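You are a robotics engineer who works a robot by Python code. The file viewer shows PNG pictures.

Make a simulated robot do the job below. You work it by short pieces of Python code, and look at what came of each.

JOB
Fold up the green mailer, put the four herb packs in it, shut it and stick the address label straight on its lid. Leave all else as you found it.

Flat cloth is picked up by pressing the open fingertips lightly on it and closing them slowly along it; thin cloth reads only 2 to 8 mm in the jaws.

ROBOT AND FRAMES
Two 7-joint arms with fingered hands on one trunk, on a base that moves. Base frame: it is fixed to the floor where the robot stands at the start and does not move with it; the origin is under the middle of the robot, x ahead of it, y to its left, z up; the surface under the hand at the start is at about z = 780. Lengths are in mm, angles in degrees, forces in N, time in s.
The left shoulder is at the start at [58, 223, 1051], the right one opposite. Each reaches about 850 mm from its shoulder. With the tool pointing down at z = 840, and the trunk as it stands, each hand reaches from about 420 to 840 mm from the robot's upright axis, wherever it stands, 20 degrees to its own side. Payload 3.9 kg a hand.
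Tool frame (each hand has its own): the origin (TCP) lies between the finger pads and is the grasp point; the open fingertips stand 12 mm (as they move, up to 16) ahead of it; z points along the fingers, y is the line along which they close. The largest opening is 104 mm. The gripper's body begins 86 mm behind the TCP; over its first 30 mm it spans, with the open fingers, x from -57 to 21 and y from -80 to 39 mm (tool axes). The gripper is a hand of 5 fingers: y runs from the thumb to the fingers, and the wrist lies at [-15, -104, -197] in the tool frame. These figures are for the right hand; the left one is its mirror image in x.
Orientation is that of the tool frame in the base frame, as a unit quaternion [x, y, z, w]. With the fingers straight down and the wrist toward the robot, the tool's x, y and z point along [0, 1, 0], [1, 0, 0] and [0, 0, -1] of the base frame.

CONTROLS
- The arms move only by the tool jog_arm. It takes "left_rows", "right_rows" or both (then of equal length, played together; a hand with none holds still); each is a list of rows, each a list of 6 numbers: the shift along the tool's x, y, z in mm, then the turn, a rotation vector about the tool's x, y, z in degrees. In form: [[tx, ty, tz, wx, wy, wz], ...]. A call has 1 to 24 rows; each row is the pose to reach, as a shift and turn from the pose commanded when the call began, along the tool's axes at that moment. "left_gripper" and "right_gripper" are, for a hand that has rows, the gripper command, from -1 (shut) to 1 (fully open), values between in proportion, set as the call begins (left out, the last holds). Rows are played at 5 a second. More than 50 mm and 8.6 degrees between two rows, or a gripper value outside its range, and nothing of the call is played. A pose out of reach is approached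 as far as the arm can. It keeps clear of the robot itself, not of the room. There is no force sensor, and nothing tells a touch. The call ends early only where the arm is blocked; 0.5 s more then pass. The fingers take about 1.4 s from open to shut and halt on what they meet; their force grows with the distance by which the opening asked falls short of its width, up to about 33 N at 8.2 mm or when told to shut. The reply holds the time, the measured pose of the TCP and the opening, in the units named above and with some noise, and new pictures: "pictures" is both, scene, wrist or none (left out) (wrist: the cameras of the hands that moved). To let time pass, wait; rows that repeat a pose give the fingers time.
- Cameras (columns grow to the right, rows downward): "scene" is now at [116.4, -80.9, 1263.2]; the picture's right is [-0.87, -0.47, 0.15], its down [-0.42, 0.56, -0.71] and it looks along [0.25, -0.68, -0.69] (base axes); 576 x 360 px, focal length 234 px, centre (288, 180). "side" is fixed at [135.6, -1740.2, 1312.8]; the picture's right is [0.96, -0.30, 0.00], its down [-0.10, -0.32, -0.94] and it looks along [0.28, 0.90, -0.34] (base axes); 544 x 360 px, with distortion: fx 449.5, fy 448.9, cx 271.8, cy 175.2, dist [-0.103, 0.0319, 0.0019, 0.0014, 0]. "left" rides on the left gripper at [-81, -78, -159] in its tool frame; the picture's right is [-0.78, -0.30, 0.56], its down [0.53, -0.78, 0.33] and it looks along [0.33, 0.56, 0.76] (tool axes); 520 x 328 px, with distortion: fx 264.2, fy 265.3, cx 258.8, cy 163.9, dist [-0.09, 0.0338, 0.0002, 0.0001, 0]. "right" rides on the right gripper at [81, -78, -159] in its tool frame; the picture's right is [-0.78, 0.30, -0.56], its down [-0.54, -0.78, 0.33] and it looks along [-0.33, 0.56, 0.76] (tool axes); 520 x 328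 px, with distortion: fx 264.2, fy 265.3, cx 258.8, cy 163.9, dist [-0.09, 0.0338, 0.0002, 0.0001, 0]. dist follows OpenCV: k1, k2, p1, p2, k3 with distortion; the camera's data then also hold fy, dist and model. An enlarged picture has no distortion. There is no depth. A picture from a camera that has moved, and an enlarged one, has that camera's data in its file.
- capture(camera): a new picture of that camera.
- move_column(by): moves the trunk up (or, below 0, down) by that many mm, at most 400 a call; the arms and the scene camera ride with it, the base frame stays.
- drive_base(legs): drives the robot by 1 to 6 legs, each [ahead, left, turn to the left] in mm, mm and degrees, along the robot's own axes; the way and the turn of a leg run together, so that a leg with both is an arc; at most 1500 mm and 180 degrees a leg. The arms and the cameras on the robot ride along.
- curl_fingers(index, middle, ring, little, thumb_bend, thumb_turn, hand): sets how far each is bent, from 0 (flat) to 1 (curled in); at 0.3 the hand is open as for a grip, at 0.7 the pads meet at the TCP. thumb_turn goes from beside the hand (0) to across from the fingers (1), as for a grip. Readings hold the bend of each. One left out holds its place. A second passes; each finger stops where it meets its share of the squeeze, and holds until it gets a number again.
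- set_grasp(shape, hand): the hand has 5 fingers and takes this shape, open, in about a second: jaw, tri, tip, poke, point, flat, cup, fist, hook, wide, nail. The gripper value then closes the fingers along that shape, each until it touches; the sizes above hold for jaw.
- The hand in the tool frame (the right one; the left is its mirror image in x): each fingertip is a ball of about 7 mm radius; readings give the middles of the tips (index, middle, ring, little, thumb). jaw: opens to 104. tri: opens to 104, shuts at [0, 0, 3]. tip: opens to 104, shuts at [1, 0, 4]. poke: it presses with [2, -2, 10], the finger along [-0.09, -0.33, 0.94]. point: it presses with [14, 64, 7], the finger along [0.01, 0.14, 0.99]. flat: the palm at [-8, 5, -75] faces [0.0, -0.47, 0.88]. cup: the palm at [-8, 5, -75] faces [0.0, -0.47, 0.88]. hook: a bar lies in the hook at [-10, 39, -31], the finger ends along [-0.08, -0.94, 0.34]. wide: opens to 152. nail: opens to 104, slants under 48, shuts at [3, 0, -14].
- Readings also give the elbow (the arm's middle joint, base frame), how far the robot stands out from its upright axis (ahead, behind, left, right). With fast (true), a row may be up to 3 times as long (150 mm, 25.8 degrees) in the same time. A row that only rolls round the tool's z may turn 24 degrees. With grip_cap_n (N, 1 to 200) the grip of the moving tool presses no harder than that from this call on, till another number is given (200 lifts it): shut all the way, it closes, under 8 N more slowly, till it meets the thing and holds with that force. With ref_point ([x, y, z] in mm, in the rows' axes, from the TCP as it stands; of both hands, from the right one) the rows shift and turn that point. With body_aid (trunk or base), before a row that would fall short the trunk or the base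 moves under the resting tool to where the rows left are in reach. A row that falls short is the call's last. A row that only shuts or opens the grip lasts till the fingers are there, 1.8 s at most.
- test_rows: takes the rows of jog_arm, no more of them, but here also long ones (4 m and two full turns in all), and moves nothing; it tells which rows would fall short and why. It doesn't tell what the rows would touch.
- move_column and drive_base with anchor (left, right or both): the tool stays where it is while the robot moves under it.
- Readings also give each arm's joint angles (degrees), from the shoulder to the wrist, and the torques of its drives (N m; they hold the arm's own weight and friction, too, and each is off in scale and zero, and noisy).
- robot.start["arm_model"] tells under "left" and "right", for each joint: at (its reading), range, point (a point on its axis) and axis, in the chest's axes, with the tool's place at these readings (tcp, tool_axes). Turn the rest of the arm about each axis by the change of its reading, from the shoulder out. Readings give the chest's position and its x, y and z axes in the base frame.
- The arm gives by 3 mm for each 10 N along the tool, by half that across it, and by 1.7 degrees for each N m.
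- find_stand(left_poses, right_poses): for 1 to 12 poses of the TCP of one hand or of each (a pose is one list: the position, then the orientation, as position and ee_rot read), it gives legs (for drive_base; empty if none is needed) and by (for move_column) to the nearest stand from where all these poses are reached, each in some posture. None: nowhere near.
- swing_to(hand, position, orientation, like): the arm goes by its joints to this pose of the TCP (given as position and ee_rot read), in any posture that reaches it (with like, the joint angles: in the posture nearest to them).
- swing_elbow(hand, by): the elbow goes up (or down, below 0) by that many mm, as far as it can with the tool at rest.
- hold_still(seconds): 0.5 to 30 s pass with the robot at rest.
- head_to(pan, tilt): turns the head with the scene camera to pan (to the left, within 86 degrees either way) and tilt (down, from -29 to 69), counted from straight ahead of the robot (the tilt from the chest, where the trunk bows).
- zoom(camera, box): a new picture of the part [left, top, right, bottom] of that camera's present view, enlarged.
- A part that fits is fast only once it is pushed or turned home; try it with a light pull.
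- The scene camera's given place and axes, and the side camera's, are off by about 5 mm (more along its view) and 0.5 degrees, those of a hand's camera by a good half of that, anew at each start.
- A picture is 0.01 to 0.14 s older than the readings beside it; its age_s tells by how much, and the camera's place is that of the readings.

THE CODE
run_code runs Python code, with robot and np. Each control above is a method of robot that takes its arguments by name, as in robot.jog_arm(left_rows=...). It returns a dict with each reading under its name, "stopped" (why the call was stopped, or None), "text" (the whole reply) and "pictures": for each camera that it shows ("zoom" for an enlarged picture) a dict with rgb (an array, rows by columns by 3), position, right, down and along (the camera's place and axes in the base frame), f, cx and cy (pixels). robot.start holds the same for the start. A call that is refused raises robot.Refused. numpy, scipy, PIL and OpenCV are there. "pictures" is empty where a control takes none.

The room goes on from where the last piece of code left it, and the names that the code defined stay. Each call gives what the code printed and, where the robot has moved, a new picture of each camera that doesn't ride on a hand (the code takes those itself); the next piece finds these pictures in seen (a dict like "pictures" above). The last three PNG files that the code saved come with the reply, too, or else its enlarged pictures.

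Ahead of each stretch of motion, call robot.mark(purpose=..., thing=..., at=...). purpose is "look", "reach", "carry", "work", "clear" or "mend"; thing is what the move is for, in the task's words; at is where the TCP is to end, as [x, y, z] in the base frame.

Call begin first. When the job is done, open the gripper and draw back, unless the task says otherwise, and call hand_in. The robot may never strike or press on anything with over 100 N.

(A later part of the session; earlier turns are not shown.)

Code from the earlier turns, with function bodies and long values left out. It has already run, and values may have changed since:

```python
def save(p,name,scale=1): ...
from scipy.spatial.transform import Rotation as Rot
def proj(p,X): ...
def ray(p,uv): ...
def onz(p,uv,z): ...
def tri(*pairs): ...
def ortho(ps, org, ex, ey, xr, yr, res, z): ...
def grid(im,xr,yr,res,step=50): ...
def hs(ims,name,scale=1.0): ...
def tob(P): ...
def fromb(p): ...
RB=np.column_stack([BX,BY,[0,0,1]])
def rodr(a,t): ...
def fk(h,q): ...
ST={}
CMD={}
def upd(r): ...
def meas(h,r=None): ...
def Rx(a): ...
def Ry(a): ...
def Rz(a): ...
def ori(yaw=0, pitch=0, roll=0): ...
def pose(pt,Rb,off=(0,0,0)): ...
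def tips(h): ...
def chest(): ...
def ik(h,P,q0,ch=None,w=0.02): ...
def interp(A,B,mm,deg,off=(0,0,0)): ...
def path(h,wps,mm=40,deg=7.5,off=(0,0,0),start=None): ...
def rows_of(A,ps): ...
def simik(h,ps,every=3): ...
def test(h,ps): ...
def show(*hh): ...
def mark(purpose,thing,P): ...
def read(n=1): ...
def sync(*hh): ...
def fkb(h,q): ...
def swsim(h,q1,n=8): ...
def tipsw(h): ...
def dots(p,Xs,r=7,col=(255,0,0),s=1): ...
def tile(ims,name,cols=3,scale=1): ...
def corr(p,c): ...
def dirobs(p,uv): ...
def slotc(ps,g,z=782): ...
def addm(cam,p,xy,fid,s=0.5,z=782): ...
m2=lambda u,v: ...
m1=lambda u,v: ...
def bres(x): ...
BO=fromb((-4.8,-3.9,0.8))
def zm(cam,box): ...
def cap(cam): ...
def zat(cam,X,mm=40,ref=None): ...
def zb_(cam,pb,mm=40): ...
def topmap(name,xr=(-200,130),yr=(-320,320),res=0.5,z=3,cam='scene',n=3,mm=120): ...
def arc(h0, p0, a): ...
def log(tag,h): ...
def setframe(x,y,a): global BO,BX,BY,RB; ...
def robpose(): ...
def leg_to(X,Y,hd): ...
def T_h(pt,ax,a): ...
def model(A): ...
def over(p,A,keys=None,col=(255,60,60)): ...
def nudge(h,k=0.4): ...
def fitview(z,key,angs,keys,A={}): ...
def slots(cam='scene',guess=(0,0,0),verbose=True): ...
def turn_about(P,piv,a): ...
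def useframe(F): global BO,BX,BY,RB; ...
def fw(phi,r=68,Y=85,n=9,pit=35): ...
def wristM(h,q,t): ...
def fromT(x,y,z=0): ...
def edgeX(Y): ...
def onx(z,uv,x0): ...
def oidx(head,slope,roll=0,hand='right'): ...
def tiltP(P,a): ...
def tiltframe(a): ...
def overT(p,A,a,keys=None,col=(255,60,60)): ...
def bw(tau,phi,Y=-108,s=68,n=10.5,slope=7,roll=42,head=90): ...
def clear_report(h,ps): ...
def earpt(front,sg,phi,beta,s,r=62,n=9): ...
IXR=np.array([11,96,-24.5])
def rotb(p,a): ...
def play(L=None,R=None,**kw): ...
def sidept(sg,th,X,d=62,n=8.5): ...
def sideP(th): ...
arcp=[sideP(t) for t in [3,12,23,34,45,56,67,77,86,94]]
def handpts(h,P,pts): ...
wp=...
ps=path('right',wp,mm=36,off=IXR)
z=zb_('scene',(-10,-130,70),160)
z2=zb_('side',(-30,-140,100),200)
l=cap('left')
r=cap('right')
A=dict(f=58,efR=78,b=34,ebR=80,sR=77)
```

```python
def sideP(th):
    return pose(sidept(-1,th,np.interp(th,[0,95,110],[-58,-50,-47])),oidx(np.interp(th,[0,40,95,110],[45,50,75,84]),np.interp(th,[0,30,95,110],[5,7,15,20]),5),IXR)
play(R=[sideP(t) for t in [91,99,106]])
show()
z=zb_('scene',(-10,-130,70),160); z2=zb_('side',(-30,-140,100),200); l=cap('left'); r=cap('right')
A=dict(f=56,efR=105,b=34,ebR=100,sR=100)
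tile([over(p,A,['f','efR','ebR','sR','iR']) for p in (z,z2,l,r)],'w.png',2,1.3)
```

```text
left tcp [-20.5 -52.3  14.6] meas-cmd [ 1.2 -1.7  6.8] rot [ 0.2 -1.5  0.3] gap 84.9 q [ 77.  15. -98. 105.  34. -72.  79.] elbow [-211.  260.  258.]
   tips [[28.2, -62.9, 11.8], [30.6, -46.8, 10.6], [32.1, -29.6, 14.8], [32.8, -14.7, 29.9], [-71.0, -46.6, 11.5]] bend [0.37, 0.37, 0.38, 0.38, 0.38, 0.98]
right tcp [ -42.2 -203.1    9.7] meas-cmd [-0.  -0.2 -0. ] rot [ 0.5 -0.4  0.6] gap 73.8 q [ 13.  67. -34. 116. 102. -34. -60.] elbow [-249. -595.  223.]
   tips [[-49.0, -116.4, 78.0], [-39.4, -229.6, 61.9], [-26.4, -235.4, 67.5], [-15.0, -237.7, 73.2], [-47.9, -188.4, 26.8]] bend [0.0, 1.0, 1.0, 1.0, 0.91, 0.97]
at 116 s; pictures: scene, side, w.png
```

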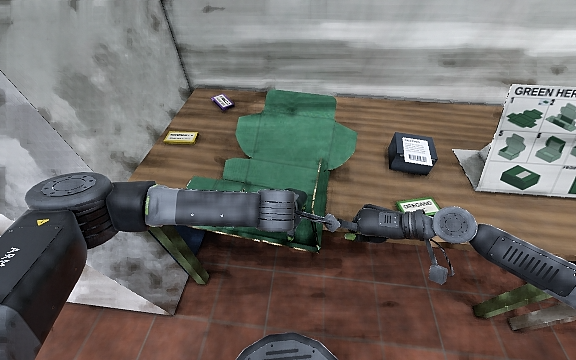

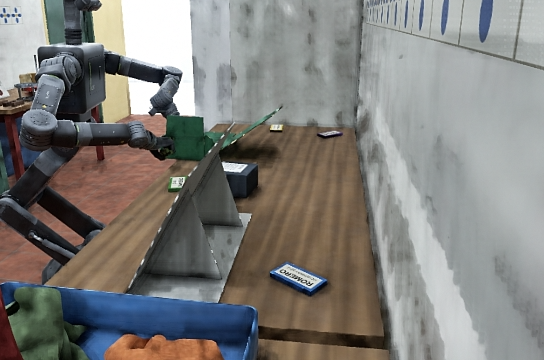

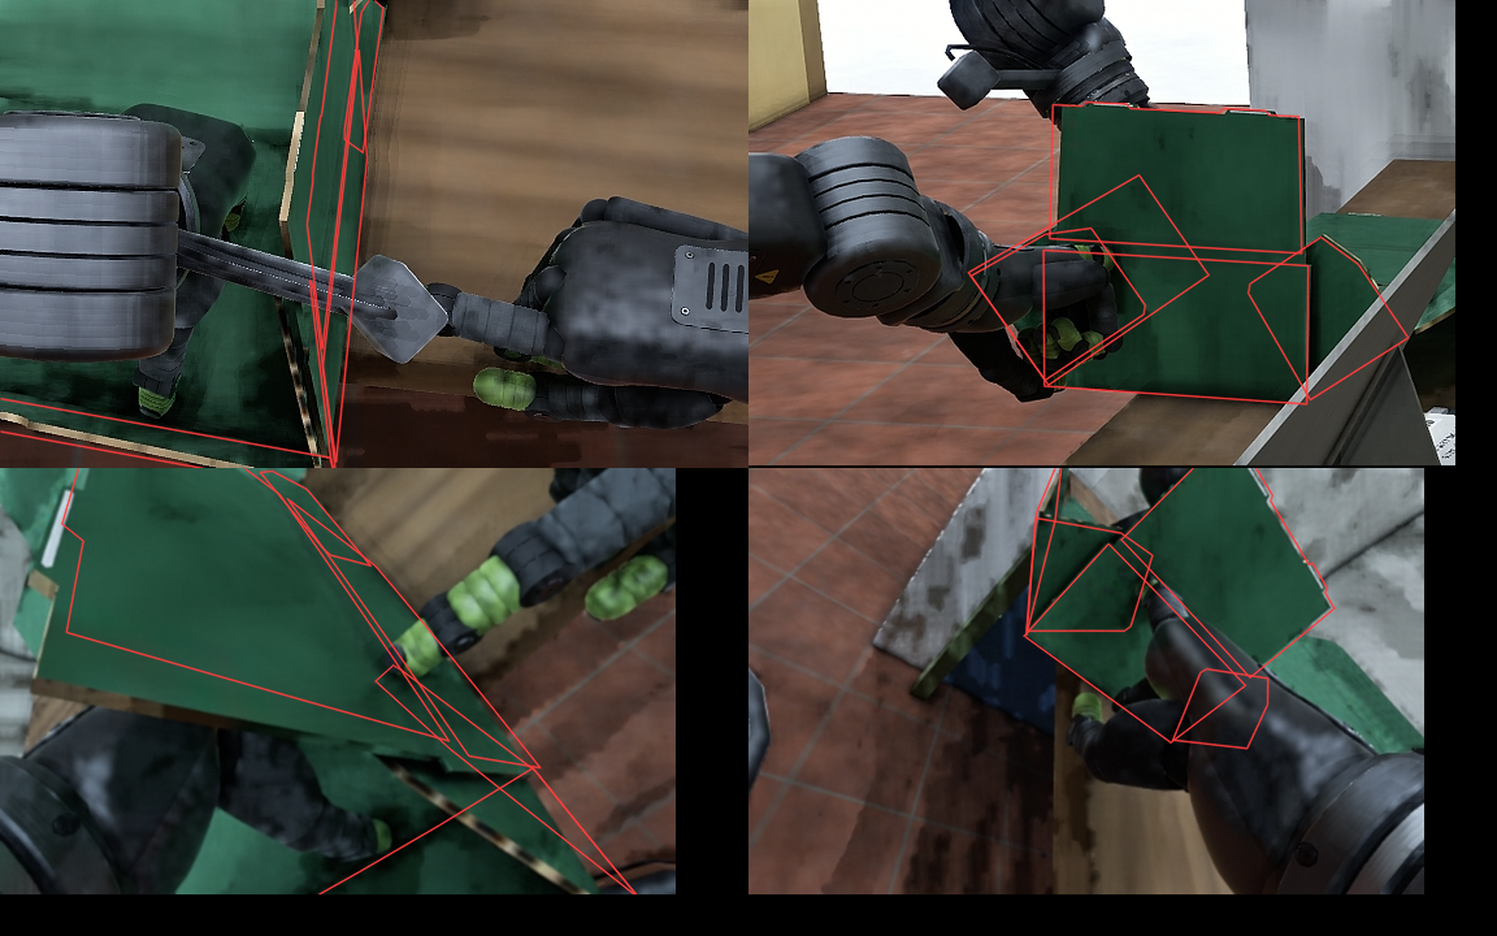

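```python
print({k:v for k,v in ST.items() if 'joint' not in k and 'tips' not in k})
print('partition',tob(fromT(-357,515)).round(),tob(fromT(200,515)).round(),'manz',tob(fromT(105,420)).round())
IXLp=IXR*np.array([-1,1,1])
def oL(head,slope,roll=0): return oidx(head,slope,roll,'left')
Pb=pose(earpt(0,1,34,-6,56,r=68),oL(-62,35,8),IXLp)
Pf=pose(earpt(1,1,60,-8,42),oL(-65,35,5),IXLp)
Ps=pose((-68,190,-18),oL(-40,5,5),IXLp)
Ps2=pose(sidept(1,104,-50),oL(-75,15,5),IXLp)
q=ST['left_joint angles']
for P in (Pb,Pf,Ps,Ps2):
    ps=interp(CMD['left'],P,40,8); qq=q
    for p in ps: qq,e,pts=ik('left',p,qq)
    print(qq.round(),round(e,1),'elbow',pts[3].round(),'wrist',pts[5].round(),'shoulder',pts[1].round()); 
    print(handpts('left',P,[IXR,(6,-4.5,-18.6),(-50,21,-30),(81,-78,-159)]).tolist())
PRa=pose((-20,-8,60),ori(8,0))
qq=ST['right_joint angles']
for p in interp(CMD['right'],PRa,40,8): qq,e,pts=ik('right',p,qq)
print(qq.round(),round(e,1),'elbow',pts[3].round(),'wrist',pts[5].round())
```

```text
{'stopped': None, 'taken': '', 'time_s': 116.2, 'left_position': [315.7, 11.6, 795.4], 'left_ee_rot': [0.889, 0.459, 0.001, 0.002], 'left_finger_gap': 84.9, 'left_shape': 'jaw', 'left_bend': [0.37, 0.37, 0.38, 0.38, 0.38, 0.98], 'left_elbow': [303.0, 377.6, 1038.6], 'right_position': [222.7, -109.0, 790.5], 'right_ee_rot': [0.294, 0.939, 0.15, 0.094], 'right_finger_gap': 73.8, 'right_shape': 'fingers', 'right_bend': [0.0, 1.0, 1.0, 1.0, 0.91, 0.97], 'right_elbow': [-149.9, -348.3, 1004.2], 'trunk travel left (down, up)': [-255.0, 136.0], 'robot x, y, heading': [-90.0, 175.2, -13.9], 'stands out': [509.0, 392.0, 347.0, 600.0], 'chest position': [-101.5, 176.6, 1139.6], 'chest axes': [[0.9696, -0.2353, -0.0675], [0.236, 0.9718, 0.0016], [0.0652, -0.0175, 0.9977]], 'head pan, tilt':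 [-4.9, 44.9]}
partition [-216.  502.    0.] [340. 539.   0.] manz [251. 438.   0.]
[  77.   14.  -74.    7.  118.  -73. -103.] 4.9 elbow [-206.  254.  267.] wrist [ 56. 384. 186.] shoulder [-489.  114.  356.]
[[137.0, 192.0, 20.0], [103.0, 287.0, 9.0], [162.0, 285.0, 28.0], [-12.0, 324.0, 137.0]]
[  82.   70. -105.   99.  124.  -44.  -80.] 0.0 elbow [-451.  438.  324.] wrist [-183.  385.  193.] shoulder [-489.  114.  356.]
[[-118.0, 186.0, 29.0], [-150.0, 281.0, 19.0], [-90.0, 278.0, 35.0], [-259.0, 323.0, 149.0]]
[ 23.  61. -57.  86. -11.  29.  52.] 0.0 elbow [-499.  399.  194.] wrist [-253.  377.   20.] shoulder [-489.  114.  356.]
[[-68.0, 190.0, -18.0], [-123.0, 250.0, -77.0], [-77.0, 281.0, -49.0], [-281.0, 278.0, -6.0]]
[ 100.   40. -147.   77.   19.   52.   44.] 0.0 elbow [-297.  380.  369.] wrist [-91. 371. 147.] shoulder [-489.  114.  357.]
[[-50.0, 121.0, 64.0], [-63.0, 211.0, 20.0], [-6.0, 205.0, 45.0], [-173.0, 310.0, 114.0]]
[  33.    2.  -43.  112.   -8. -108.   47.] 0.0 elbow [-204. -266.   76.] wrist [-121.  -37.  257.]
at 116 s; pictures: none, as the robot has not moved
```

```python
psR=path('right',[pose((-55,-175,68),oidx(82,20,5),IXR),pose((-58,-262,92),oidx(76,24,4),IXR),pose((-55,-280,150),oidx(66,28,3),IXR),pose((-45,-255,215),oidx(58,30,0),IXR)],mm=40,off=IXR)
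mark('clear','right side wall of the mailer',psR[-1])
L0=CMD['left']
psL=[L0]*(len(psR)-4)+path('left',[(L0[0]+np.array([0,0,20.]),L0[1]),pose((-12,-30,115),ori(-14,6))],mm=40)
play(L=psL,R=psR)
show()
lg=leg_to(-450,-100,0); print(lg)
mark('reach','left ears of the mailer',fromb((40,200,60)))
r=upd(robot.drive_base(legs=[lg],anchor='both')); print(r['text'][:300]); sync('left','right'); show(); print(robpose())
```

```text
left tcp [-13.8 -28.9 114.4] meas-cmd [-1.8  1.1 -0.6] rot [ 0.   0.1 -0.1] gap 84.6 q [ 86.  24. -93. 115.  41. -69.  70.] elbow [-222.  304.  316.]
   tips [[32.9, -46.3, 116.5], [36.4, -30.7, 115.3], [41.2, -13.9, 119.5], [42.6, 1.1, 134.4], [-62.5, -16.2, 106.3]] bend [0.37, 0.37, 0.38, 0.38, 0.38, 0.98]
right tcp [ -83.3 -337.8  175.1] meas-cmd [ 0.9  0.8 -2.3] rot [ 0.2 -0.4 -0.2] gap 63.5 q [ 27. 126. -47. 138. 154. -17. -65.] elbow [-348. -594.  530.]
   tips [[-44.8, -252.8, 214.0], [-82.9, -356.2, 230.8], [-73.0, -366.4, 236.0], [-62.9, -373.0, 240.8], [-79.0, -320.2, 189.6]] bend [0.01, 1.0, 1.0, 1.0, 0.91, 0.97]
[5.466540687753383, 8.654723447012877, -15.64577504127029]
time_s: 122.2
left_position: [332.5, 26.7, 895.6]
left_ee_rot: [0.917, 0.395, 0.021, 0.048]
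left_finger_gap: 84.6
left_shape: jaw
left_bend: [0.37, 0.37, 0.38, 0.38, 0.38, 0.98]
left_fingertips: [[-5.5, 49.5, 3.0], [10.5, 49.0, 4.1], [28.0, 50.0, 0.0], [42.9, 49.2, -15.1], [0.5, -50.8, 2.9]]
left_jo
left tcp [-13.3 -30.9 114.8] meas-cmd [0. 0. 0.] rot [0. 0. 0.] gap 84.6 q [ 85.  40. -93. 128.  38. -78.  80.] elbow [-160.  316.  315.]
   tips [[33.5, -48.2, 117.0], [36.9, -32.6, 115.9], [41.7, -15.7, 120.0], [43.0, -0.7, 135.0], [-61.9, -18.3, 106.6]] bend [0.37, 0.37, 0.38, 0.38, 0.38, 0.98]
right tcp [ -84.  -339.2  174.5] meas-cmd [0. 0. 0.] rot [0. 0. 0.] gap 63.5 q [-12. 122.  -2. 129. 151. -19. -58.] elbow [-354. -602.  519.]
   tips [[-45.1, -254.3, 213.1], [-83.6, -357.5, 230.2], [-73.6, -367.8, 235.4], [-63.5, -374.4, 240.2], [-79.6, -321.6, 189.0]] bend [0.01, 1.0, 1.0, 1.0, 0.91, 0.97]
(np.float64(-452.84247333508233), np.float64(-101.1597376000281), np.float64(0.14577504127029073))
at 122 s; pictures: scene, side
```

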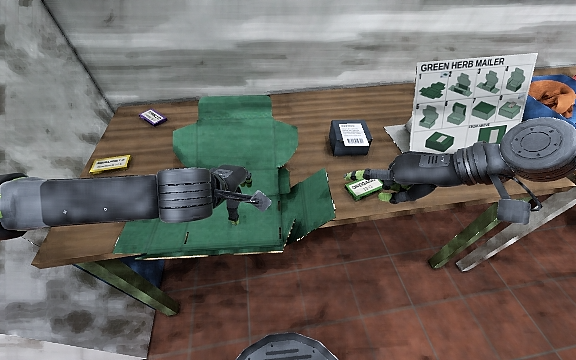

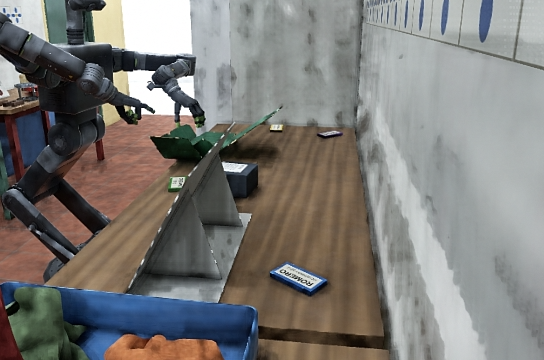

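```python
Ph=pose((95,235,95),oL(-55,35,8),IXLp)
mark('reach','left back ear of the mailer',Ph)
upd(robot.curl_fingers(index=0,middle=1,ring=1,little=1,thumb_bend=0.85,hand='left'))
psL=path('left',[Ph],mm=42)
psR=path('right',[pose((-45,-190,185),ori(35,5)),pose((-18,-25,150),ori(10,0))],mm=42)
print(len(psL),len(psR))
simik('left',psL,2); test('left',psL); test('right',psR)
```

```text
9 9
0 [ 86.  48. -94. 127.  39. -68.  71.] 0.0 elbow [-190.  354.  322.] wrist [-119.   60.  295.]
2 [ 87.  62. -97. 123.  49. -48.  45.] 0.0 elbow [-254.  405.  336.] wrist [-93. 153. 286.]
4 [ 89.  71. -99. 112.  75. -36.   6.] 0.0 elbow [-297.  427.  344.] wrist [-65. 244. 277.]
6 [ 84.  74. -94.  97. 106. -39. -39.] 0.0 elbow [-313.  433.  338.] wrist [-35. 333. 268.]
8 [ 80.  71. -88.  76. 124. -53. -72.] 0.0 elbow [-299.  427.  327.] wrist [ -4. 418. 260.]
left every row is in reach
left fingertips at the last pose, as now bent (base frame): [[556.0, 205.0, 876.0], [573.0, 320.0, 891.0], [587.0, 324.0, 894.0], [598.0, 317.0, 877.0], [560.0, 282.0, 859.0]]
right right hand would fall short: row 6, 7, 8, 9 (row 6: joint 1, 2 at its end (1 is at the shoulder); short by 7.0 mm and 1.0 degrees; the last pose is in reach with the trunk moved by -50.0 mm; with body_aid the robot looks for a place from which the rows are in reach)
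right fingertips at the last pose, as now bent (base frame): [[425.0, 12.0, 956.0], [321.0, 26.0, 989.0], [314.0, 13.0, 995.0], [310.0, 2.0, 999.0], [351.0, 32.0, 944.0]]
at 124 s; pictures: scene, side
```

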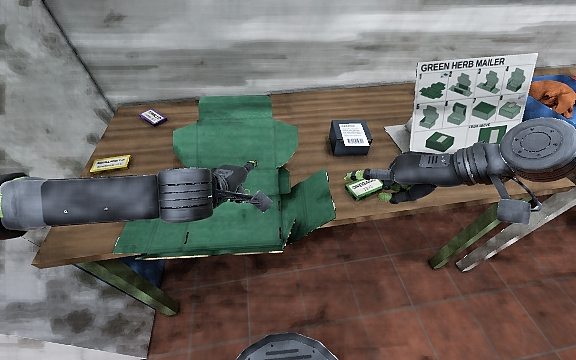

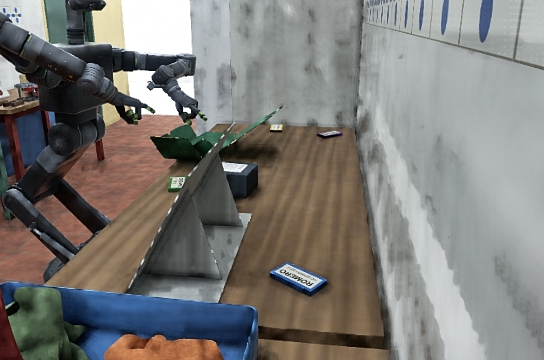

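```python
Ph=pose((100,212,88),oL(-55,35,8),IXLp)
psL=path('left',[Ph],mm=42)
play(L=psL); show('left')
PRh=pose((-18,-20,125),ori(10,0))
q1,e,pts=ik('right',PRh,[80,30,-95,105,35,-70,75]); print(q1.round(),e,pts[3].round(),pts[5].round())
swsim('right',q1)
sl=slots()
```

```text
left tcp [ 67.1 301.3  60.7] meas-cmd [2.7 0.4 0.3] rot [-0.1  0.1  0. ] gap 64.1 q [ 82.  69. -93.  78. 124. -50. -70.] elbow [-291.  423.  330.]
   tips [[101.5, 212.0, 88.4], [65.3, 311.6, 119.7], [76.3, 320.6, 126.0], [80.7, 330.9, 123.6], [67.2, 280.6, 70.8]] bend [0.0, 1.0, 1.0, 0.96, 0.91, 0.94]
[ 86.   9. -89. 107.  46. -90.  87.] 0.0040778500666408 [ -98. -355.  313.] [-118.  -53.  322.]
0.0 tcp [ -85. -337.  177.] z [ 0.08  0.12 -0.99] y [0.53 0.84 0.14] elbow [-356. -599.  519.] wrist [-143. -456.  357.]
0.12 tcp [ -97. -362.  166.] z [-0.02  0.26 -0.97] y [0.69 0.71 0.17] elbow [-396. -634.  453.] wrist [-153. -497.  335.]
0.25 tcp [-106. -355.  139.] z [-0.15  0.39 -0.91] y [0.78 0.61 0.13] elbow [-405. -649.  374.] wrist [-149. -506.  298.]
0.38 tcp [-107. -318.  109.] z [-0.29  0.47 -0.83] y [0.82 0.57 0.03] elbow [-381. -642.  299.] wrist [-128. -480.  262.]
0.5 tcp [-100. -260.   86.] z [-0.42  0.46 -0.78] y [ 0.82  0.57 -0.11] elbow [-328. -614.  242.] wrist [ -96. -420.  242.]
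0.62 tcp [ -88. -194.   74.] z [-0.5   0.37 -0.78] y [ 0.8   0.55 -0.25] elbow [-259. -568.  214.] wrist [ -68. -336.  246.]
0.75 tcp [ -71. -129.   74.] z [-0.48  0.24 -0.85] y [ 0.82  0.47 -0.33] elbow [-188. -507.  219.] wrist [ -58. -238.  269.]
0.88 tcp [-48. -72.  89.] z [-0.32  0.1  -0.94] y [ 0.91  0.32 -0.27] elbow [-131. -434.  255.] wrist [ -76. -139.  300.]
1.0 tcp [-18. -20. 125.] z [-0.  0. -1.] y [0.98 0.17 0.  ] elbow [ -98. -355.  313.] wrist [-118.  -53.  322.]
{'LB': [48.9, 123.1], 'LF': [-36.8, 125.5], 'RB': [42.3, -120.7], 'RF': [-44.2, -118.5]}
pose [2.6 2.3] -1.62
at 127 s; pictures: scene, side, 715_zoom.png, 716_zoom.png, 717_zoom.png
```

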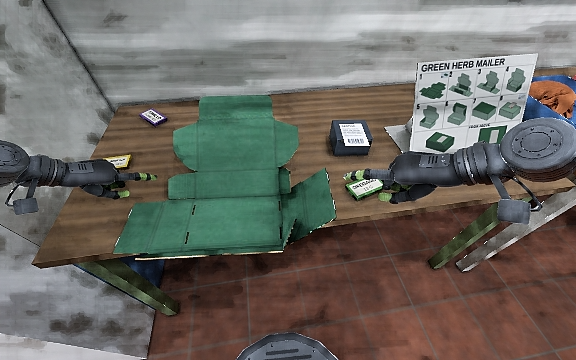

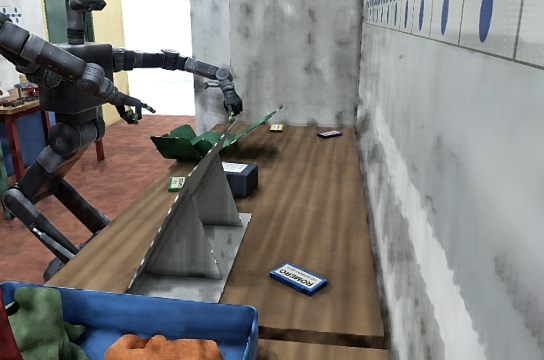

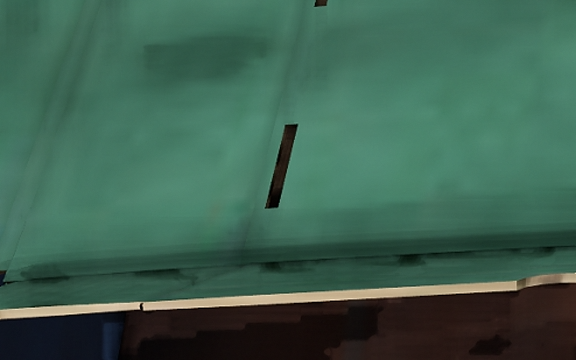

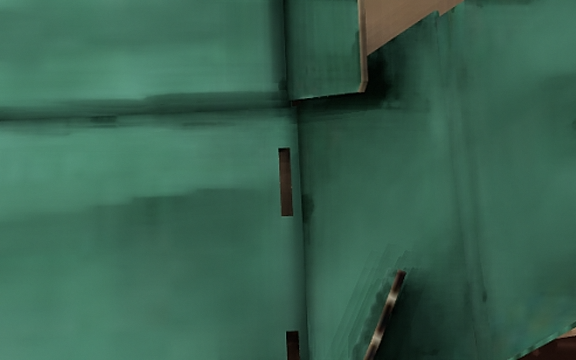

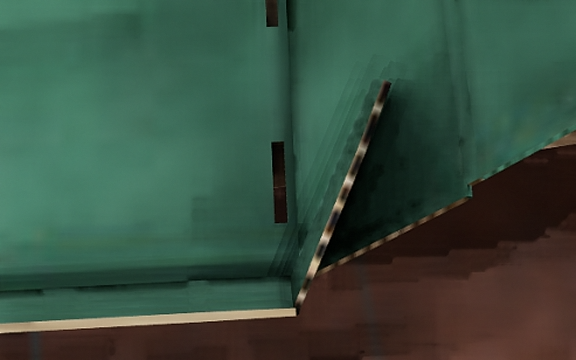

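```python
F6=(BO.copy(),RB.copy()); setframe(*sl)
PRa=pose((-18,-12,7.5),ori(10,-1))
mark('reach','base of the mailer',PRa)
r=upd(robot.swing_elbow(hand='right',by=-230)); print(r['stopped']); sync('right'); show('right')
psR=path('right',[pose((-45,-190,182),ori(35,5)),pose((-22,-40,150),ori(12,0)),pose((-18,-12,70),ori(10,-1)),pose((-18,-12,22),ori(10,-1))],mm=42)
simik('right',psR,2); test('right',psR)
z=zb_('scene',(60,150,30),150); z2=zb_('scene',(-70,150,30),150); z3=zb_('side',(0,-130,50),220); z4=zb_('scene',(0,-150,50),170)
A=dict(f=58,efR=64,b=34,ebR=63,sR=50)
tile([fitview(z,'b',[30,35,40],['b','ebL'],A),fitview(z2,'f',[53,58,63],['f','efL'],A),fitview(z3,'sR',[45,50,55],['sR','iR','efR','ebR'],A),over(z4,A,['efR','ebR','sR','iR'])],'w.png',2,1.3)
```

```text
None
right tcp [ -76.1 -343.8  176.5] meas-cmd [0. 0. 0.] rot [0. 0. 0.] gap 63.5 q [-46.  95.  49. 129. 107. -43. -22.] elbow [-359. -663.  374.]
   tips [[-39.6, -257.8, 215.0], [-75.1, -362.0, 232.3], [-64.9, -372.0, 237.5], [-54.6, -378.3, 242.2], [-72.2, -326.1, 191.0]] bend [0.01, 1.0, 1.0, 1.0, 0.91, 0.97]
0 [-48. 103.  49. 132.  93. -37.   1.] 0.0 elbow [-326. -648.  403.] wrist [-134. -418.  360.]
2 [-56. 122.  58. 135.  64. -42.  51.] 0.0 elbow [-236. -597.  442.] wrist [-136. -321.  366.]
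4 [-62. 143.  66. 130.  56. -56.  80.] 0.0 elbow [-157. -510.  459.] wrist [-134. -223.  364.]
5 [-66. 147.  70. 127.  56. -61.  85.] 20.6 elbow [-140. -489.  448.] wrist [-130. -199.  362.]
6 [-66. 147.  70. 126.  57. -60.  89.] 61.7 elbow [-140. -489.  448.] wrist [-124. -199.  363.]
7 [-66. 147.  70. 126.  58. -60.  93.] 102.7 elbow [-140. -489.  448.] wrist [-120. -199.  364.]
8 [-66. 147.  66. 126.  56. -56.  96.] 118.3 elbow [-140. -490.  447.] wrist [-118. -205.  347.]
9 [-66. 147.  63. 126.  53. -53.  98.] 135.1 elbow [-140. -490.  446.] wrist [-116. -211.  331.]
10 [-66. 147.  60. 125.  50. -50. 101.] 152.9 elbow [-139. -491.  445.] wrist [-114. -217.  317.]
11 [-66. 147.  56. 125.  47. -48. 103.] 162.4 elbow [-139. -491.  444.] wrist [-114. -224.  304.]
12 [-66. 147.  53. 125.  45. -46. 105.] 172.9 elbow [-139. -492.  443.] wrist [-113. -231.  291.]
right right hand would fall short: row 6, 7, 8, 9, 10, 11, 12, 13 (row 6: joint 1, 2 at its end (1 is at the shoulder); short by 21.0 mm and 3.0 degrees; another posture of the arm reaches the last pose; with body_aid the robot looks for a place from which the rows are in reach)
right fingertips at the last pose, as now bent (base frame): [[434.0, 22.0, 826.0], [330.0, 39.0, 859.0], [324.0, 26.0, 865.0], [319.0, 15.0, 869.0], [360.0, 45.0, 814.0]]
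at 129 s; pictures: scene, side, w.png
```

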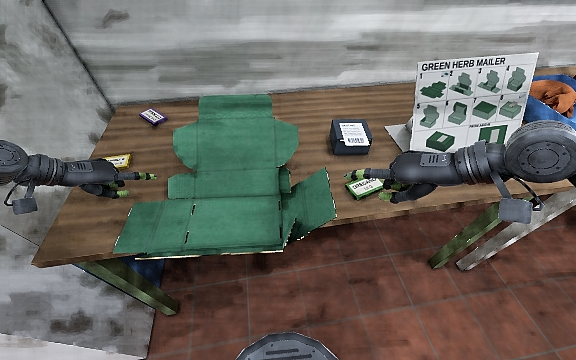

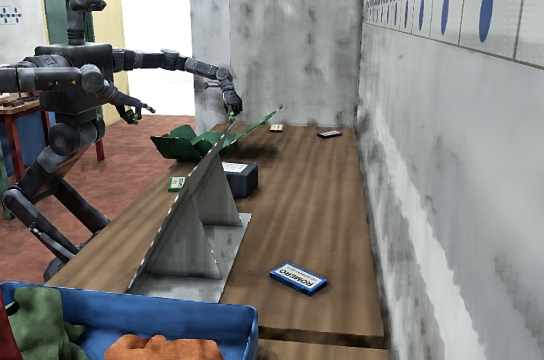

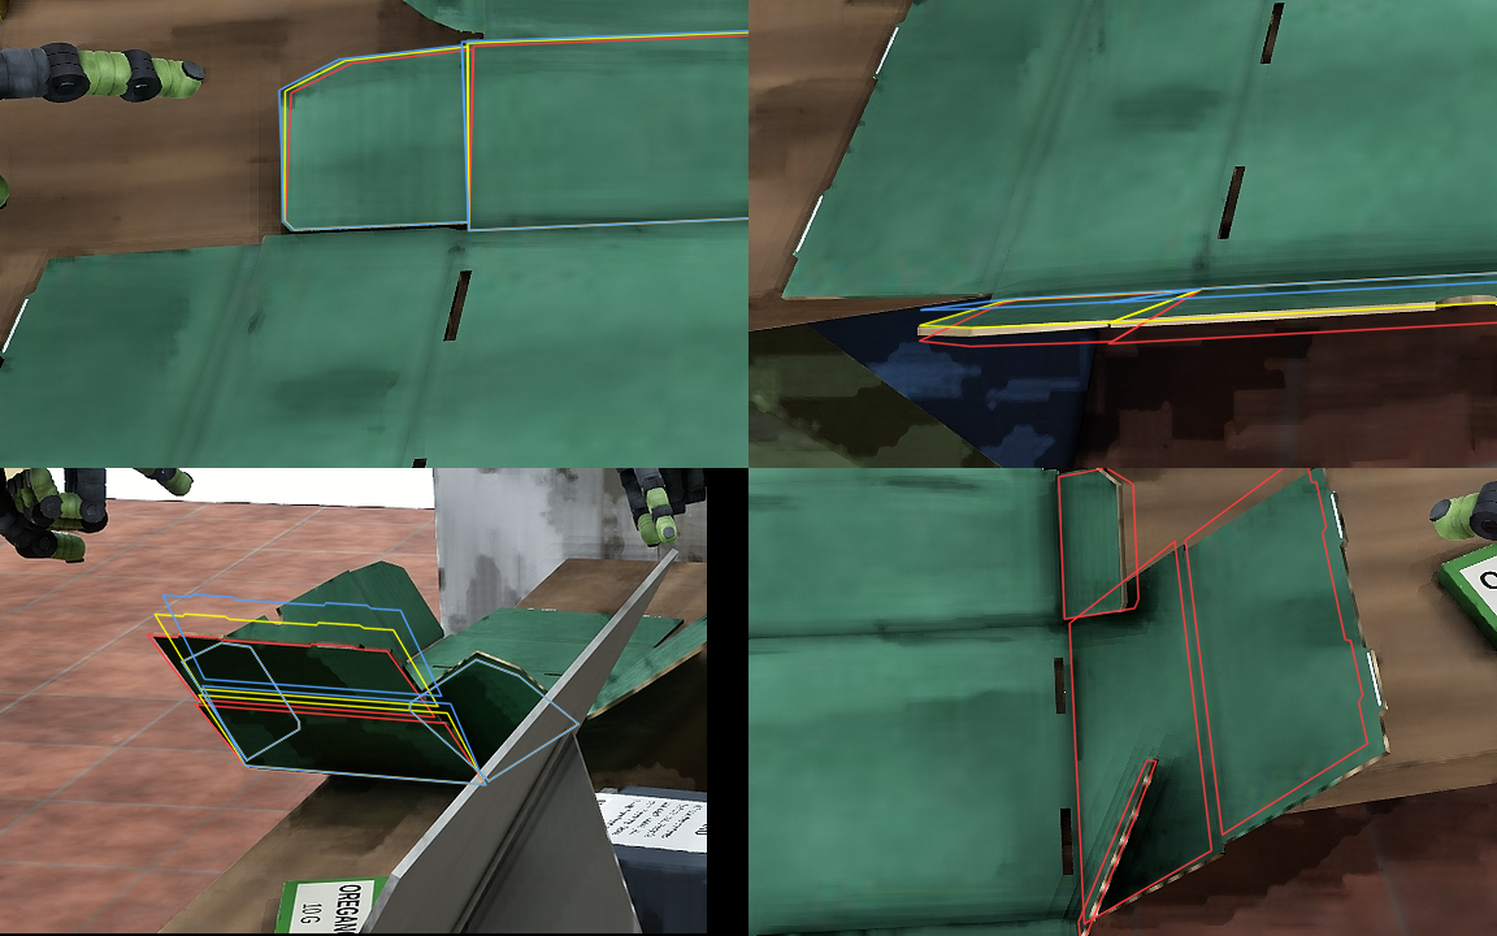

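```python
def swing_scan(h,q1,pts,n=20):
    q0=np.array(ST[h+'_joint angles']); out=[]
    for t in np.linspace(0,1,n+1):
        p,R,j=fkb(h,q0+(q1-q0)*t); out.append([p+R@np.array(x) for x in pts]+[j[3],j[5]])
    return np.array(out)
HP=[(0,0,0),IXR,(81,-78,-159),(-50,21,-30)]
for tgt,o in [((-20,-30,190),ori(10,5)),((-40,-120,200),ori(25,5)),((-60,-200,200),ori(35,8)),((-50,-250,185),ori(40,8)),((0,-200,190),ori(35,8))]:
    P=pose(tgt,o)
    for seed in ([80,50,-90,120,45,-60,60],[55,60,-55,120,80,-50,20]):
        q1,e,pts=ik('right',P,seed); S=swing_scan('right',q1,HP)
        print(tgt,q1.round(),round(e,1),'elb',pts[3].round(),'minZ',S[:,:,2].min(0).round(),'maxdev',np.round(np.linalg.norm(S[:,0]-np.linspace(S[0,0],S[-1,0],21),axis=1).max()),'tcp mid',S[10,0].round())
```

```text
(-20, -30, 190) [ 93.  10. -85. 112.  49. -96.  89.] 0.0 elb [ -88. -364.  353.] minZ [107. 123. 290. 101. 164. 270.] maxdev 144.0 tcp mid [ -49. -275.  108.]
(-20, -30, 190) [  79.    7.  -72.  112.   38. -106.   78.] 0.0 elb [ -96. -350.  279.] minZ [ 77.  87. 265.  75. 141. 256.] maxdev 178.0 tcp mid [ -56. -311.   77.]
(-40, -120, 200) [ 94.  33. -84. 128.  54. -82.  74.] 0.0 elb [-123. -486.  361.] minZ [144. 177. 315. 152. 214. 312.] maxdev 97.0 tcp mid [ -66. -292.  145.]
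(-40, -120, 200) [ 77.  28. -66. 128.  48. -95.  63.] 0.0 elb [-124. -466.  276.] minZ [122. 148. 298. 133. 184. 303.] maxdev 125.0 tcp mid [ -74. -325.  122.]
(-60, -200, 200) [ 92.  55. -82. 139.  58. -67.  56.] 0.0 elb [-203. -586.  355.] minZ [163. 201. 322. 184. 269. 337.] maxdev 63.0 tcp mid [ -78. -314.  164.]
(-60, -200, 200) [ 69.  50. -57. 139.  56. -80.  47.] 0.0 elb [-199. -568.  273.] minZ [151. 185. 315. 174. 233. 334.] maxdev 84.0 tcp mid [ -86. -339.  151.]
(-50, -250, 185) [ 90.  67. -83. 136.  65. -55.  38.] 0.0 elb [-259. -624.  349.] minZ [166. 206. 319. 192. 299. 339.] maxdev 50.0 tcp mid [ -71. -335.  166.]
(-50, -250, 185) [ 64.  62. -53. 136.  64. -67.  32.] 0.0 elb [-257. -613.  283.] minZ [160. 196. 315. 186. 266. 340.] maxdev 65.0 tcp mid [ -77. -354.  160.]
(0, -200, 190) [ 91.  52. -84. 127.  59. -61.  48.] 0.0 elb [-191. -575.  349.] minZ [155. 196. 313. 175. 260. 322.] maxdev 79.0 tcp mid [ -47. -331.  155.]
(0, -200, 190) [ 70.  47. -58. 127.  56. -75.  39.] 0.0 elb [-190. -558.  270.] minZ [143. 180. 304. 165. 226. 320.] maxdev 101.0 tcp mid [ -55. -359.  143.]
at 129 s; pictures: none, as the robot has not moved
```

```python
P=pose((-55,-195,200),ori(33,7))
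q1,e,pts=ik('right',P,[90,55,-82,135,58,-67,56])
r=upd(robot.swing_to(hand='right',position=P[0].tolist(),orientation=Rot.from_matrix(P[1]).as_quat().tolist(),like=q1.tolist())); print(r['stopped']); CMD['right']=P; show('right')
psR=path('right',[pose((-28,-70,150),ori(16,2)),pose((-18,-16,85),ori(10,-1)),pose((-18,-12,40),ori(10,-1))],mm=42)
rr=test('right',psR)
if 'every row is in reach' in rr['text']:
    play(R=psR,rg=0.63); show('right'); print(ST['right_shape'],ST['right_fingertips'])
```

```text
None
right tcp [ -55.  -195.2  199.8] meas-cmd [-0.  -0.2 -0.2] rot [ 0.1 -0.1 -0.1] gap 63.5 q [ 89.  52. -79. 137.  57. -72.  58.] elbow [-190. -574.  343.]
   tips [[16.5, -134.1, 236.7], [-61.3, -211.6, 255.8], [-56.5, -225.1, 261.0], [-50.0, -235.3, 265.7], [-43.4, -181.0, 214.0]] bend [0.01, 1.0, 1.0, 1.0, 0.91, 0.97]
right every row is in reach
right fingertips at the last pose, as now bent (base frame): [[435.0, 23.0, 844.0], [332.0, 40.0, 878.0], [325.0, 27.0, 884.0], [321.0, 16.0, 888.0], [361.0, 46.0, 833.0]]
right tcp [-17.4 -13.7  39.4] meas-cmd [ 0.6 -1.7 -0.6] rot [0.  0.1 0. ] gap 85.3 q [ 77.   7. -94. 101.  36. -85.  89.] elbow [-100. -350.  260.]
   tips [[29.7, 0.6, 34.3], [32.3, -16.7, 33.9], [35.9, -31.7, 39.1], [37.8, -46.3, 53.8], [-66.0, -22.4, 36.9]] bend [0.38, 0.38, 0.38, 0.39, 0.37, 0.98]
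jaw [[5.9, 49.0, 4.2], [-11.6, 48.5, 4.6], [-27.0, 49.3, -0.7], [-41.7, 48.4, -15.3], [-0.1, -49.3, 3.4]]
at 137 s; pictures: scene, side
```

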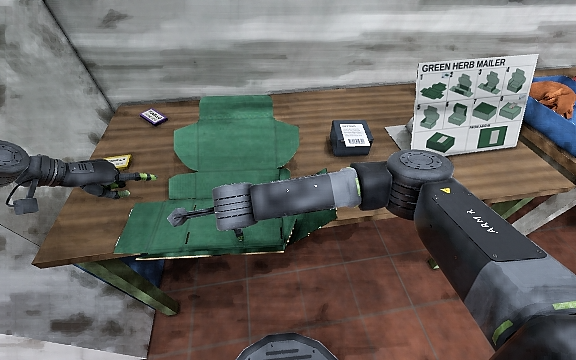

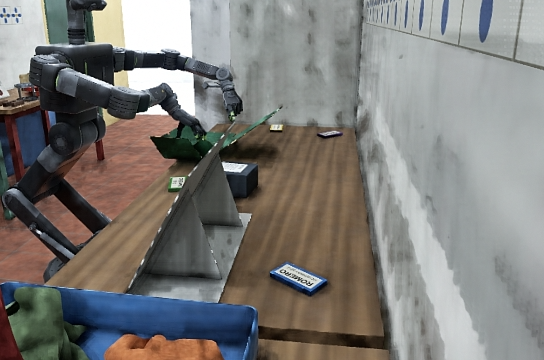

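```python
def Pb_(b,r,n,head,slope): return pose(earpt(0,1,35.5,b,57,r=r,n=n),oL(head,slope,8),IXLp)
appL=path('left',[Pb_(0,98,-10,-60,41),Pb_(0,92,14,-61,43),Pb_(0,71,15,-61,43)],mm=26,off=IXLp)
arcB=[Pb_(b,r,n,h,s) for b,r,n,h,s in [(10,70,13,-61,41),(22,69,11,-62,38),(35,68,10,-63,35),(49,66,9,-65,32),(63,64,9,-67,30),(77,63,9,-69,29),(90,62,9,-71,29),(102,62,9,-73,29),(112,62,9,-75,29),(120,62,9,-76,29)]]
THM=(6,-4.5,-18.6); 
print(ST['left_fingertips'])
tt=np.array(ST['left_fingertips'][4])*[-1,1,1]
for P in [appL[1],appL[-2],appL[-1],arcB[0],arcB[2],arcB[5],arcB[-1]]: print(handpts('left',P,[IXR,THM,tt,(-50,21,-30),(81,-78,-159),(-15,-104,-197)]).tolist())
simik('left',appL+arcB,3); test('left',appL+arcB)
```

```text
[[-12.3, 95.8, -24.6], [10.2, -6.9, -58.6], [26.1, -10.1, -63.2], [36.0, -8.9, -67.1], [-9.2, 18.5, -10.3]]
[[112.0, 220.0, 58.0], [71.0, 312.0, 55.0], [79.0, 290.0, 46.0], [131.0, 314.0, 72.0], [-42.0, 333.0, 188.0], [28.0, 397.0, 237.0]]
[[136.0, 218.0, 23.0], [100.0, 312.0, 27.0], [107.0, 290.0, 16.0], [161.0, 309.0, 42.0], [-6.0, 331.0, 165.0], [69.0, 388.0, 215.0]]
[[137.0, 196.0, 22.0], [101.0, 291.0, 26.0], [108.0, 269.0, 16.0], [161.0, 288.0, 41.0], [-5.0, 310.0, 164.0], [69.0, 367.0, 214.0]]
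[[128.0, 197.0, 34.0], [92.0, 291.0, 34.0], [99.0, 269.0, 25.0], [153.0, 289.0, 50.0], [-16.0, 315.0, 170.0], [58.0, 373.0, 219.0]]
[[110.0, 187.0, 60.0], [78.0, 282.0, 50.0], [84.0, 259.0, 42.0], [137.0, 279.0, 69.0], [-36.0, 322.0, 177.0], [38.0, 382.0, 224.0]]
[[93.0, 148.0, 83.0], [72.0, 245.0, 63.0], [76.0, 221.0, 57.0], [130.0, 238.0, 84.0], [-42.0, 308.0, 180.0], [36.0, 365.0, 225.0]]
[[94.0, 102.0, 82.0], [84.0, 201.0, 62.0], [86.0, 176.0, 57.0], [141.0, 187.0, 83.0], [-21.0, 277.0, 179.0], [63.0, 324.0, 224.0]]
0 [ 82.  66. -94.  73. 124. -52. -72.] 0.0 elbow [-285.  408.  324.] wrist [  8. 396. 245.]
3 [ 80.  52. -94.  52. 124. -59. -83.] 0.0 elbow [-220.  363.  303.] wrist [ 69. 388. 215.]
6 [ 80.  57. -93.  63. 126. -56. -81.] 0.0 elbow [-244.  382.  308.] wrist [ 47. 380. 223.]
9 [ 77.  60. -89.  68. 133. -56. -87.] 0.0 elbow [-259.  391.  304.] wrist [ 33. 375. 224.]
12 [ 78.  56. -89.  69. 133. -58. -88.] 0.0 elbow [-242.  380.  303.] wrist [ 49. 342. 228.]
14 [ 78.  53. -89.  66. 132. -59. -89.] 0.0 elbow [-227.  368.  299.] wrist [ 64. 325. 224.]
left every row is in reach
left fingertips at the last pose, as now bent (base frame): [[494.0, 87.0, 863.0], [551.0, 180.0, 883.0], [566.0, 178.0, 889.0], [576.0, 174.0, 894.0], [527.0, 155.0, 838.0]]
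at 137 s; pictures: scene, side
```

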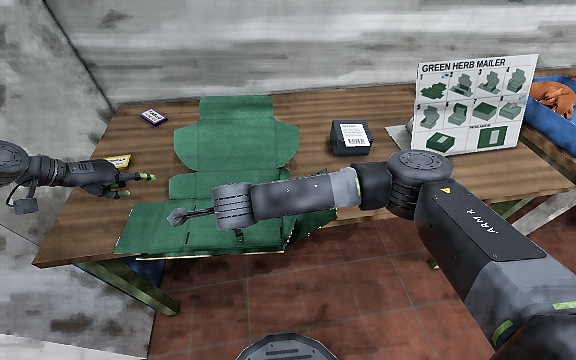

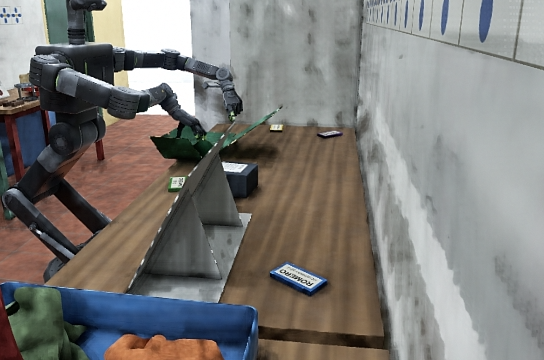

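```python
PRa=pose((-18,-11,8.5),ori(10,-0.5))
psR=path('right',[pose((-18,-11,22),ori(10,-0.5)),pose((-18,-11,14),ori(10,-0.5)),PRa],mm=20)
mark('reach','left back ear of the mailer',appL[-1])
play(L=appL,R=psR)
z0=zb_('scene',(120,185,30),70); l0=cap('left')
mark('work','left back ear of the mailer',arcB[-1])
play(L=arcB[:3])
show()
z=zb_('scene',(110,170,40),90); l=cap('left')
tile([dots(z0,[fromb(tips('left')[0])]),l0,over(z,dict(b=36,ebL=35),['b','ebL']),over(l,dict(b=36,ebL=35),['b','ebL'])],'w.png',2,1.3)
```

```text
left tcp [ 86.7 280.5  30.8] meas-cmd [-0.4  0.6 -1.3] rot [-0.1 -0.   0.1] gap 69.1 q [ 79.  59. -91.  64. 129. -56. -83.] elbow [-255.  383.  308.]
   tips [[101.0, 180.6, 62.8], [86.2, 290.9, 89.8], [99.0, 299.9, 96.0], [108.1, 302.6, 101.0], [84.0, 259.9, 40.9]] bend [0.0, 1.0, 1.0, 1.0, 0.91, 0.94]
right tcp [-18.2 -11.8  13.7] meas-cmd [-0.2 -0.8  5.2] rot [-0.2 -1.  -0.1] gap 84.7 q [ 74.   7. -96.  99.  32. -84.  90.] elbow [-106. -344.  247.]
   tips [[29.1, 2.4, 9.9], [32.4, -14.1, 10.0], [35.0, -30.0, 15.0], [36.5, -44.5, 29.6], [-66.7, -20.4, 9.9]] bend [0.38, 0.38, 0.38, 0.39, 0.37, 0.98]
at 141 s; pictures: scene, side, w.png
```

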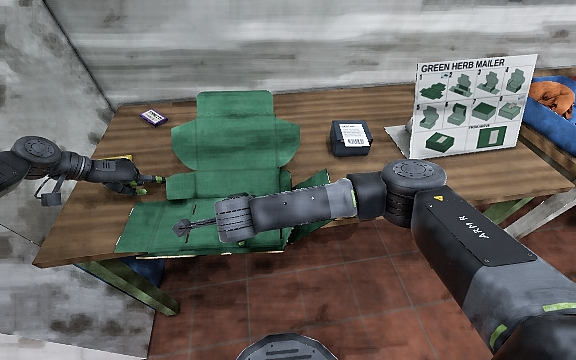

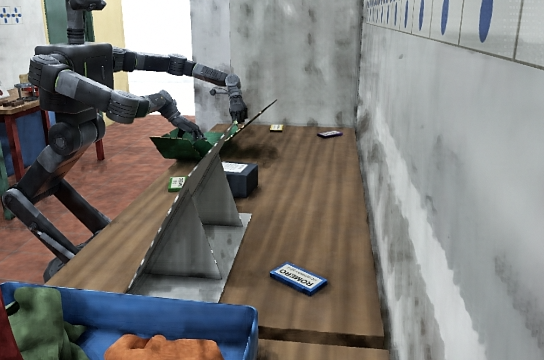

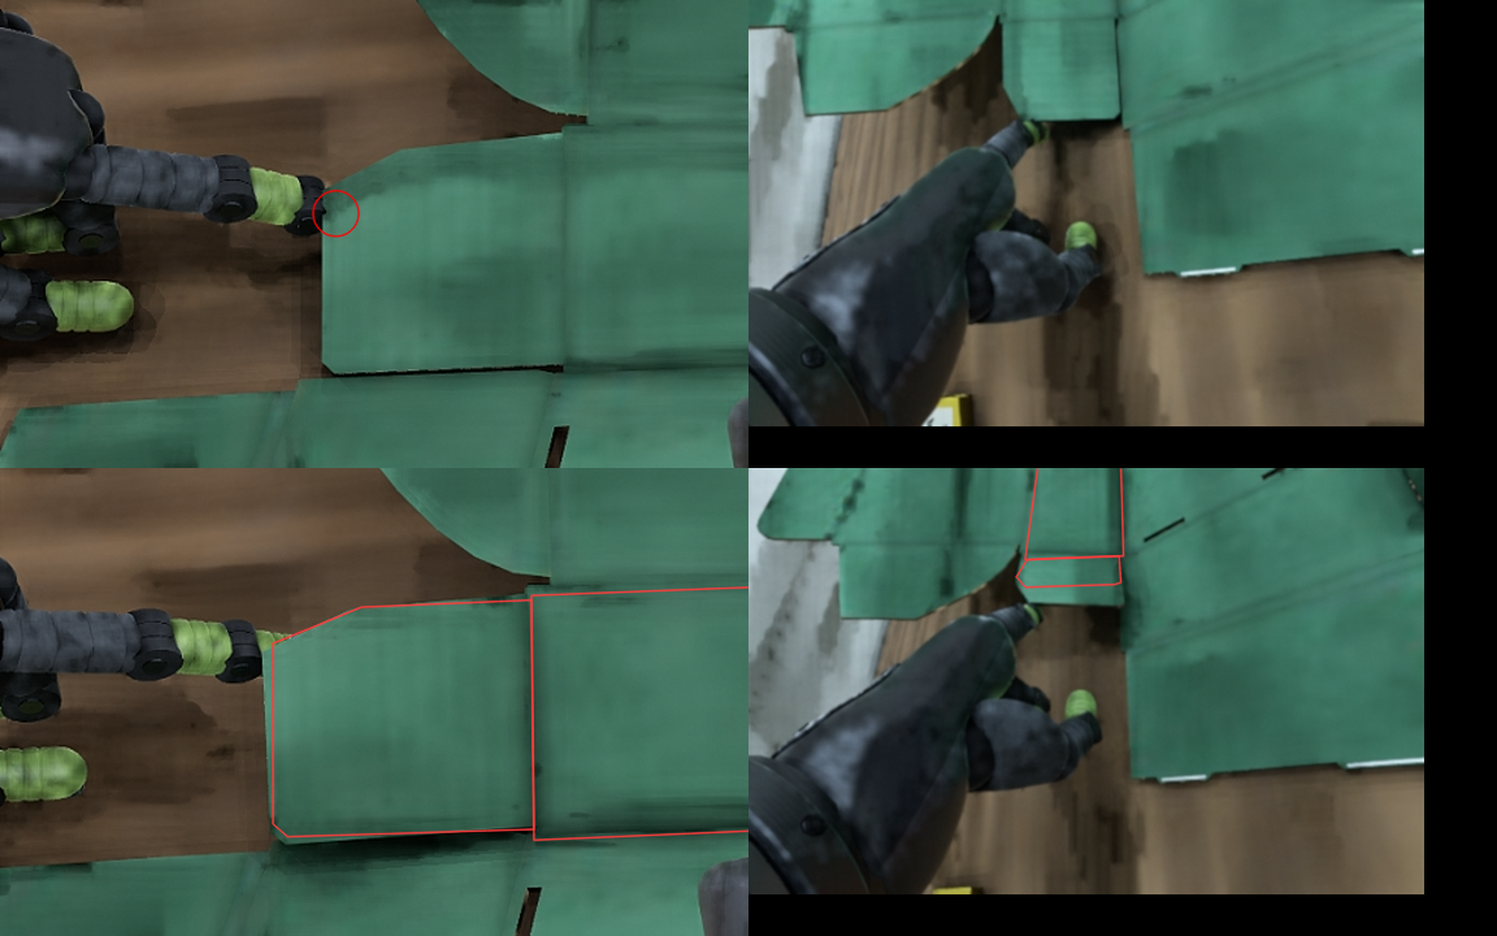

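```python
def Pb_(b,r,n,head,slope,phi=35.5,s=57): return pose(earpt(0,1,phi,b,s,r=r,n=n),oL(head,slope,8),IXLp)
arcB=[Pb_(b,r,9,h,sl_,ph,55) for b,r,h,sl_,ph in [(49,65,-65,32,40),(63,64,-67,30,41),(77,64,-69,29,41),(90,64,-71,29,40),(102,64,-73,29,38),(112,64,-75,29,36),(120,64,-76,29,35)]]
play(L=arcB); show('left')
z0=zb_('scene',(90,130,60),100)
back=path('left',[pose((88,150,86),oL(-70,29,8),IXLp),pose((70,205,88),oL(-66,30,6),IXLp),pose((-20,228,88),oL(-65,32,5),IXLp)],mm=38,off=IXLp)
mark('reach','left front ear of the mailer',pose(earpt(1,1,57,-8,46),oL(-65,36,5),IXLp))
play(L=back); show('left')
z=zb_('scene',(90,130,60),100); z2=zb_('scene',(-90,160,30),100); l=cap('left')
tile([over(z0,dict(b=35,ebL=120),['b','ebL']),fitview(z,'ebL',[50,58,66],['b','ebL'],dict(b=36)),fitview(z2,'f',[52,57,62],['f','efL']),over(l,dict(b=36,ebL=58,f=57),['b','ebL','f','efL','sL'])],'w.png',2,1.3)
```

```text
left tcp [ 90.2 193.6  45. ] meas-cmd [-1.4 -0.1  0.1] rot [-0.1 -0.  -0. ] gap 72.8 q [ 78.  53. -88.  67. 133. -60. -89.] elbow [-230.  364.  299.]
   tips [[84.8, 94.6, 92.1], [90.5, 209.8, 102.7], [104.9, 216.3, 108.6], [114.2, 217.3, 113.8], [82.5, 175.3, 56.8]] bend [0.0, 1.0, 1.0, 1.0, 0.91, 0.94]
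left tcp [-45.4 317.9  56.2] meas-cmd [-2.5 -1.2  1.5] rot [-0.3 -0.2 -0.3] gap 64.4 q [ 73.  82. -87.  88. 133. -56. -86.] elbow [-380.  433.  335.]
   tips [[-22.0, 225.8, 90.7], [-44.9, 332.3, 114.3], [-31.9, 341.6, 119.7], [-22.8, 344.5, 124.4], [-48.2, 298.1, 67.7]] bend [0.0, 1.0, 1.0, 1.0, 0.91, 0.94]
at 148 s; pictures: scene, side, w.png
```

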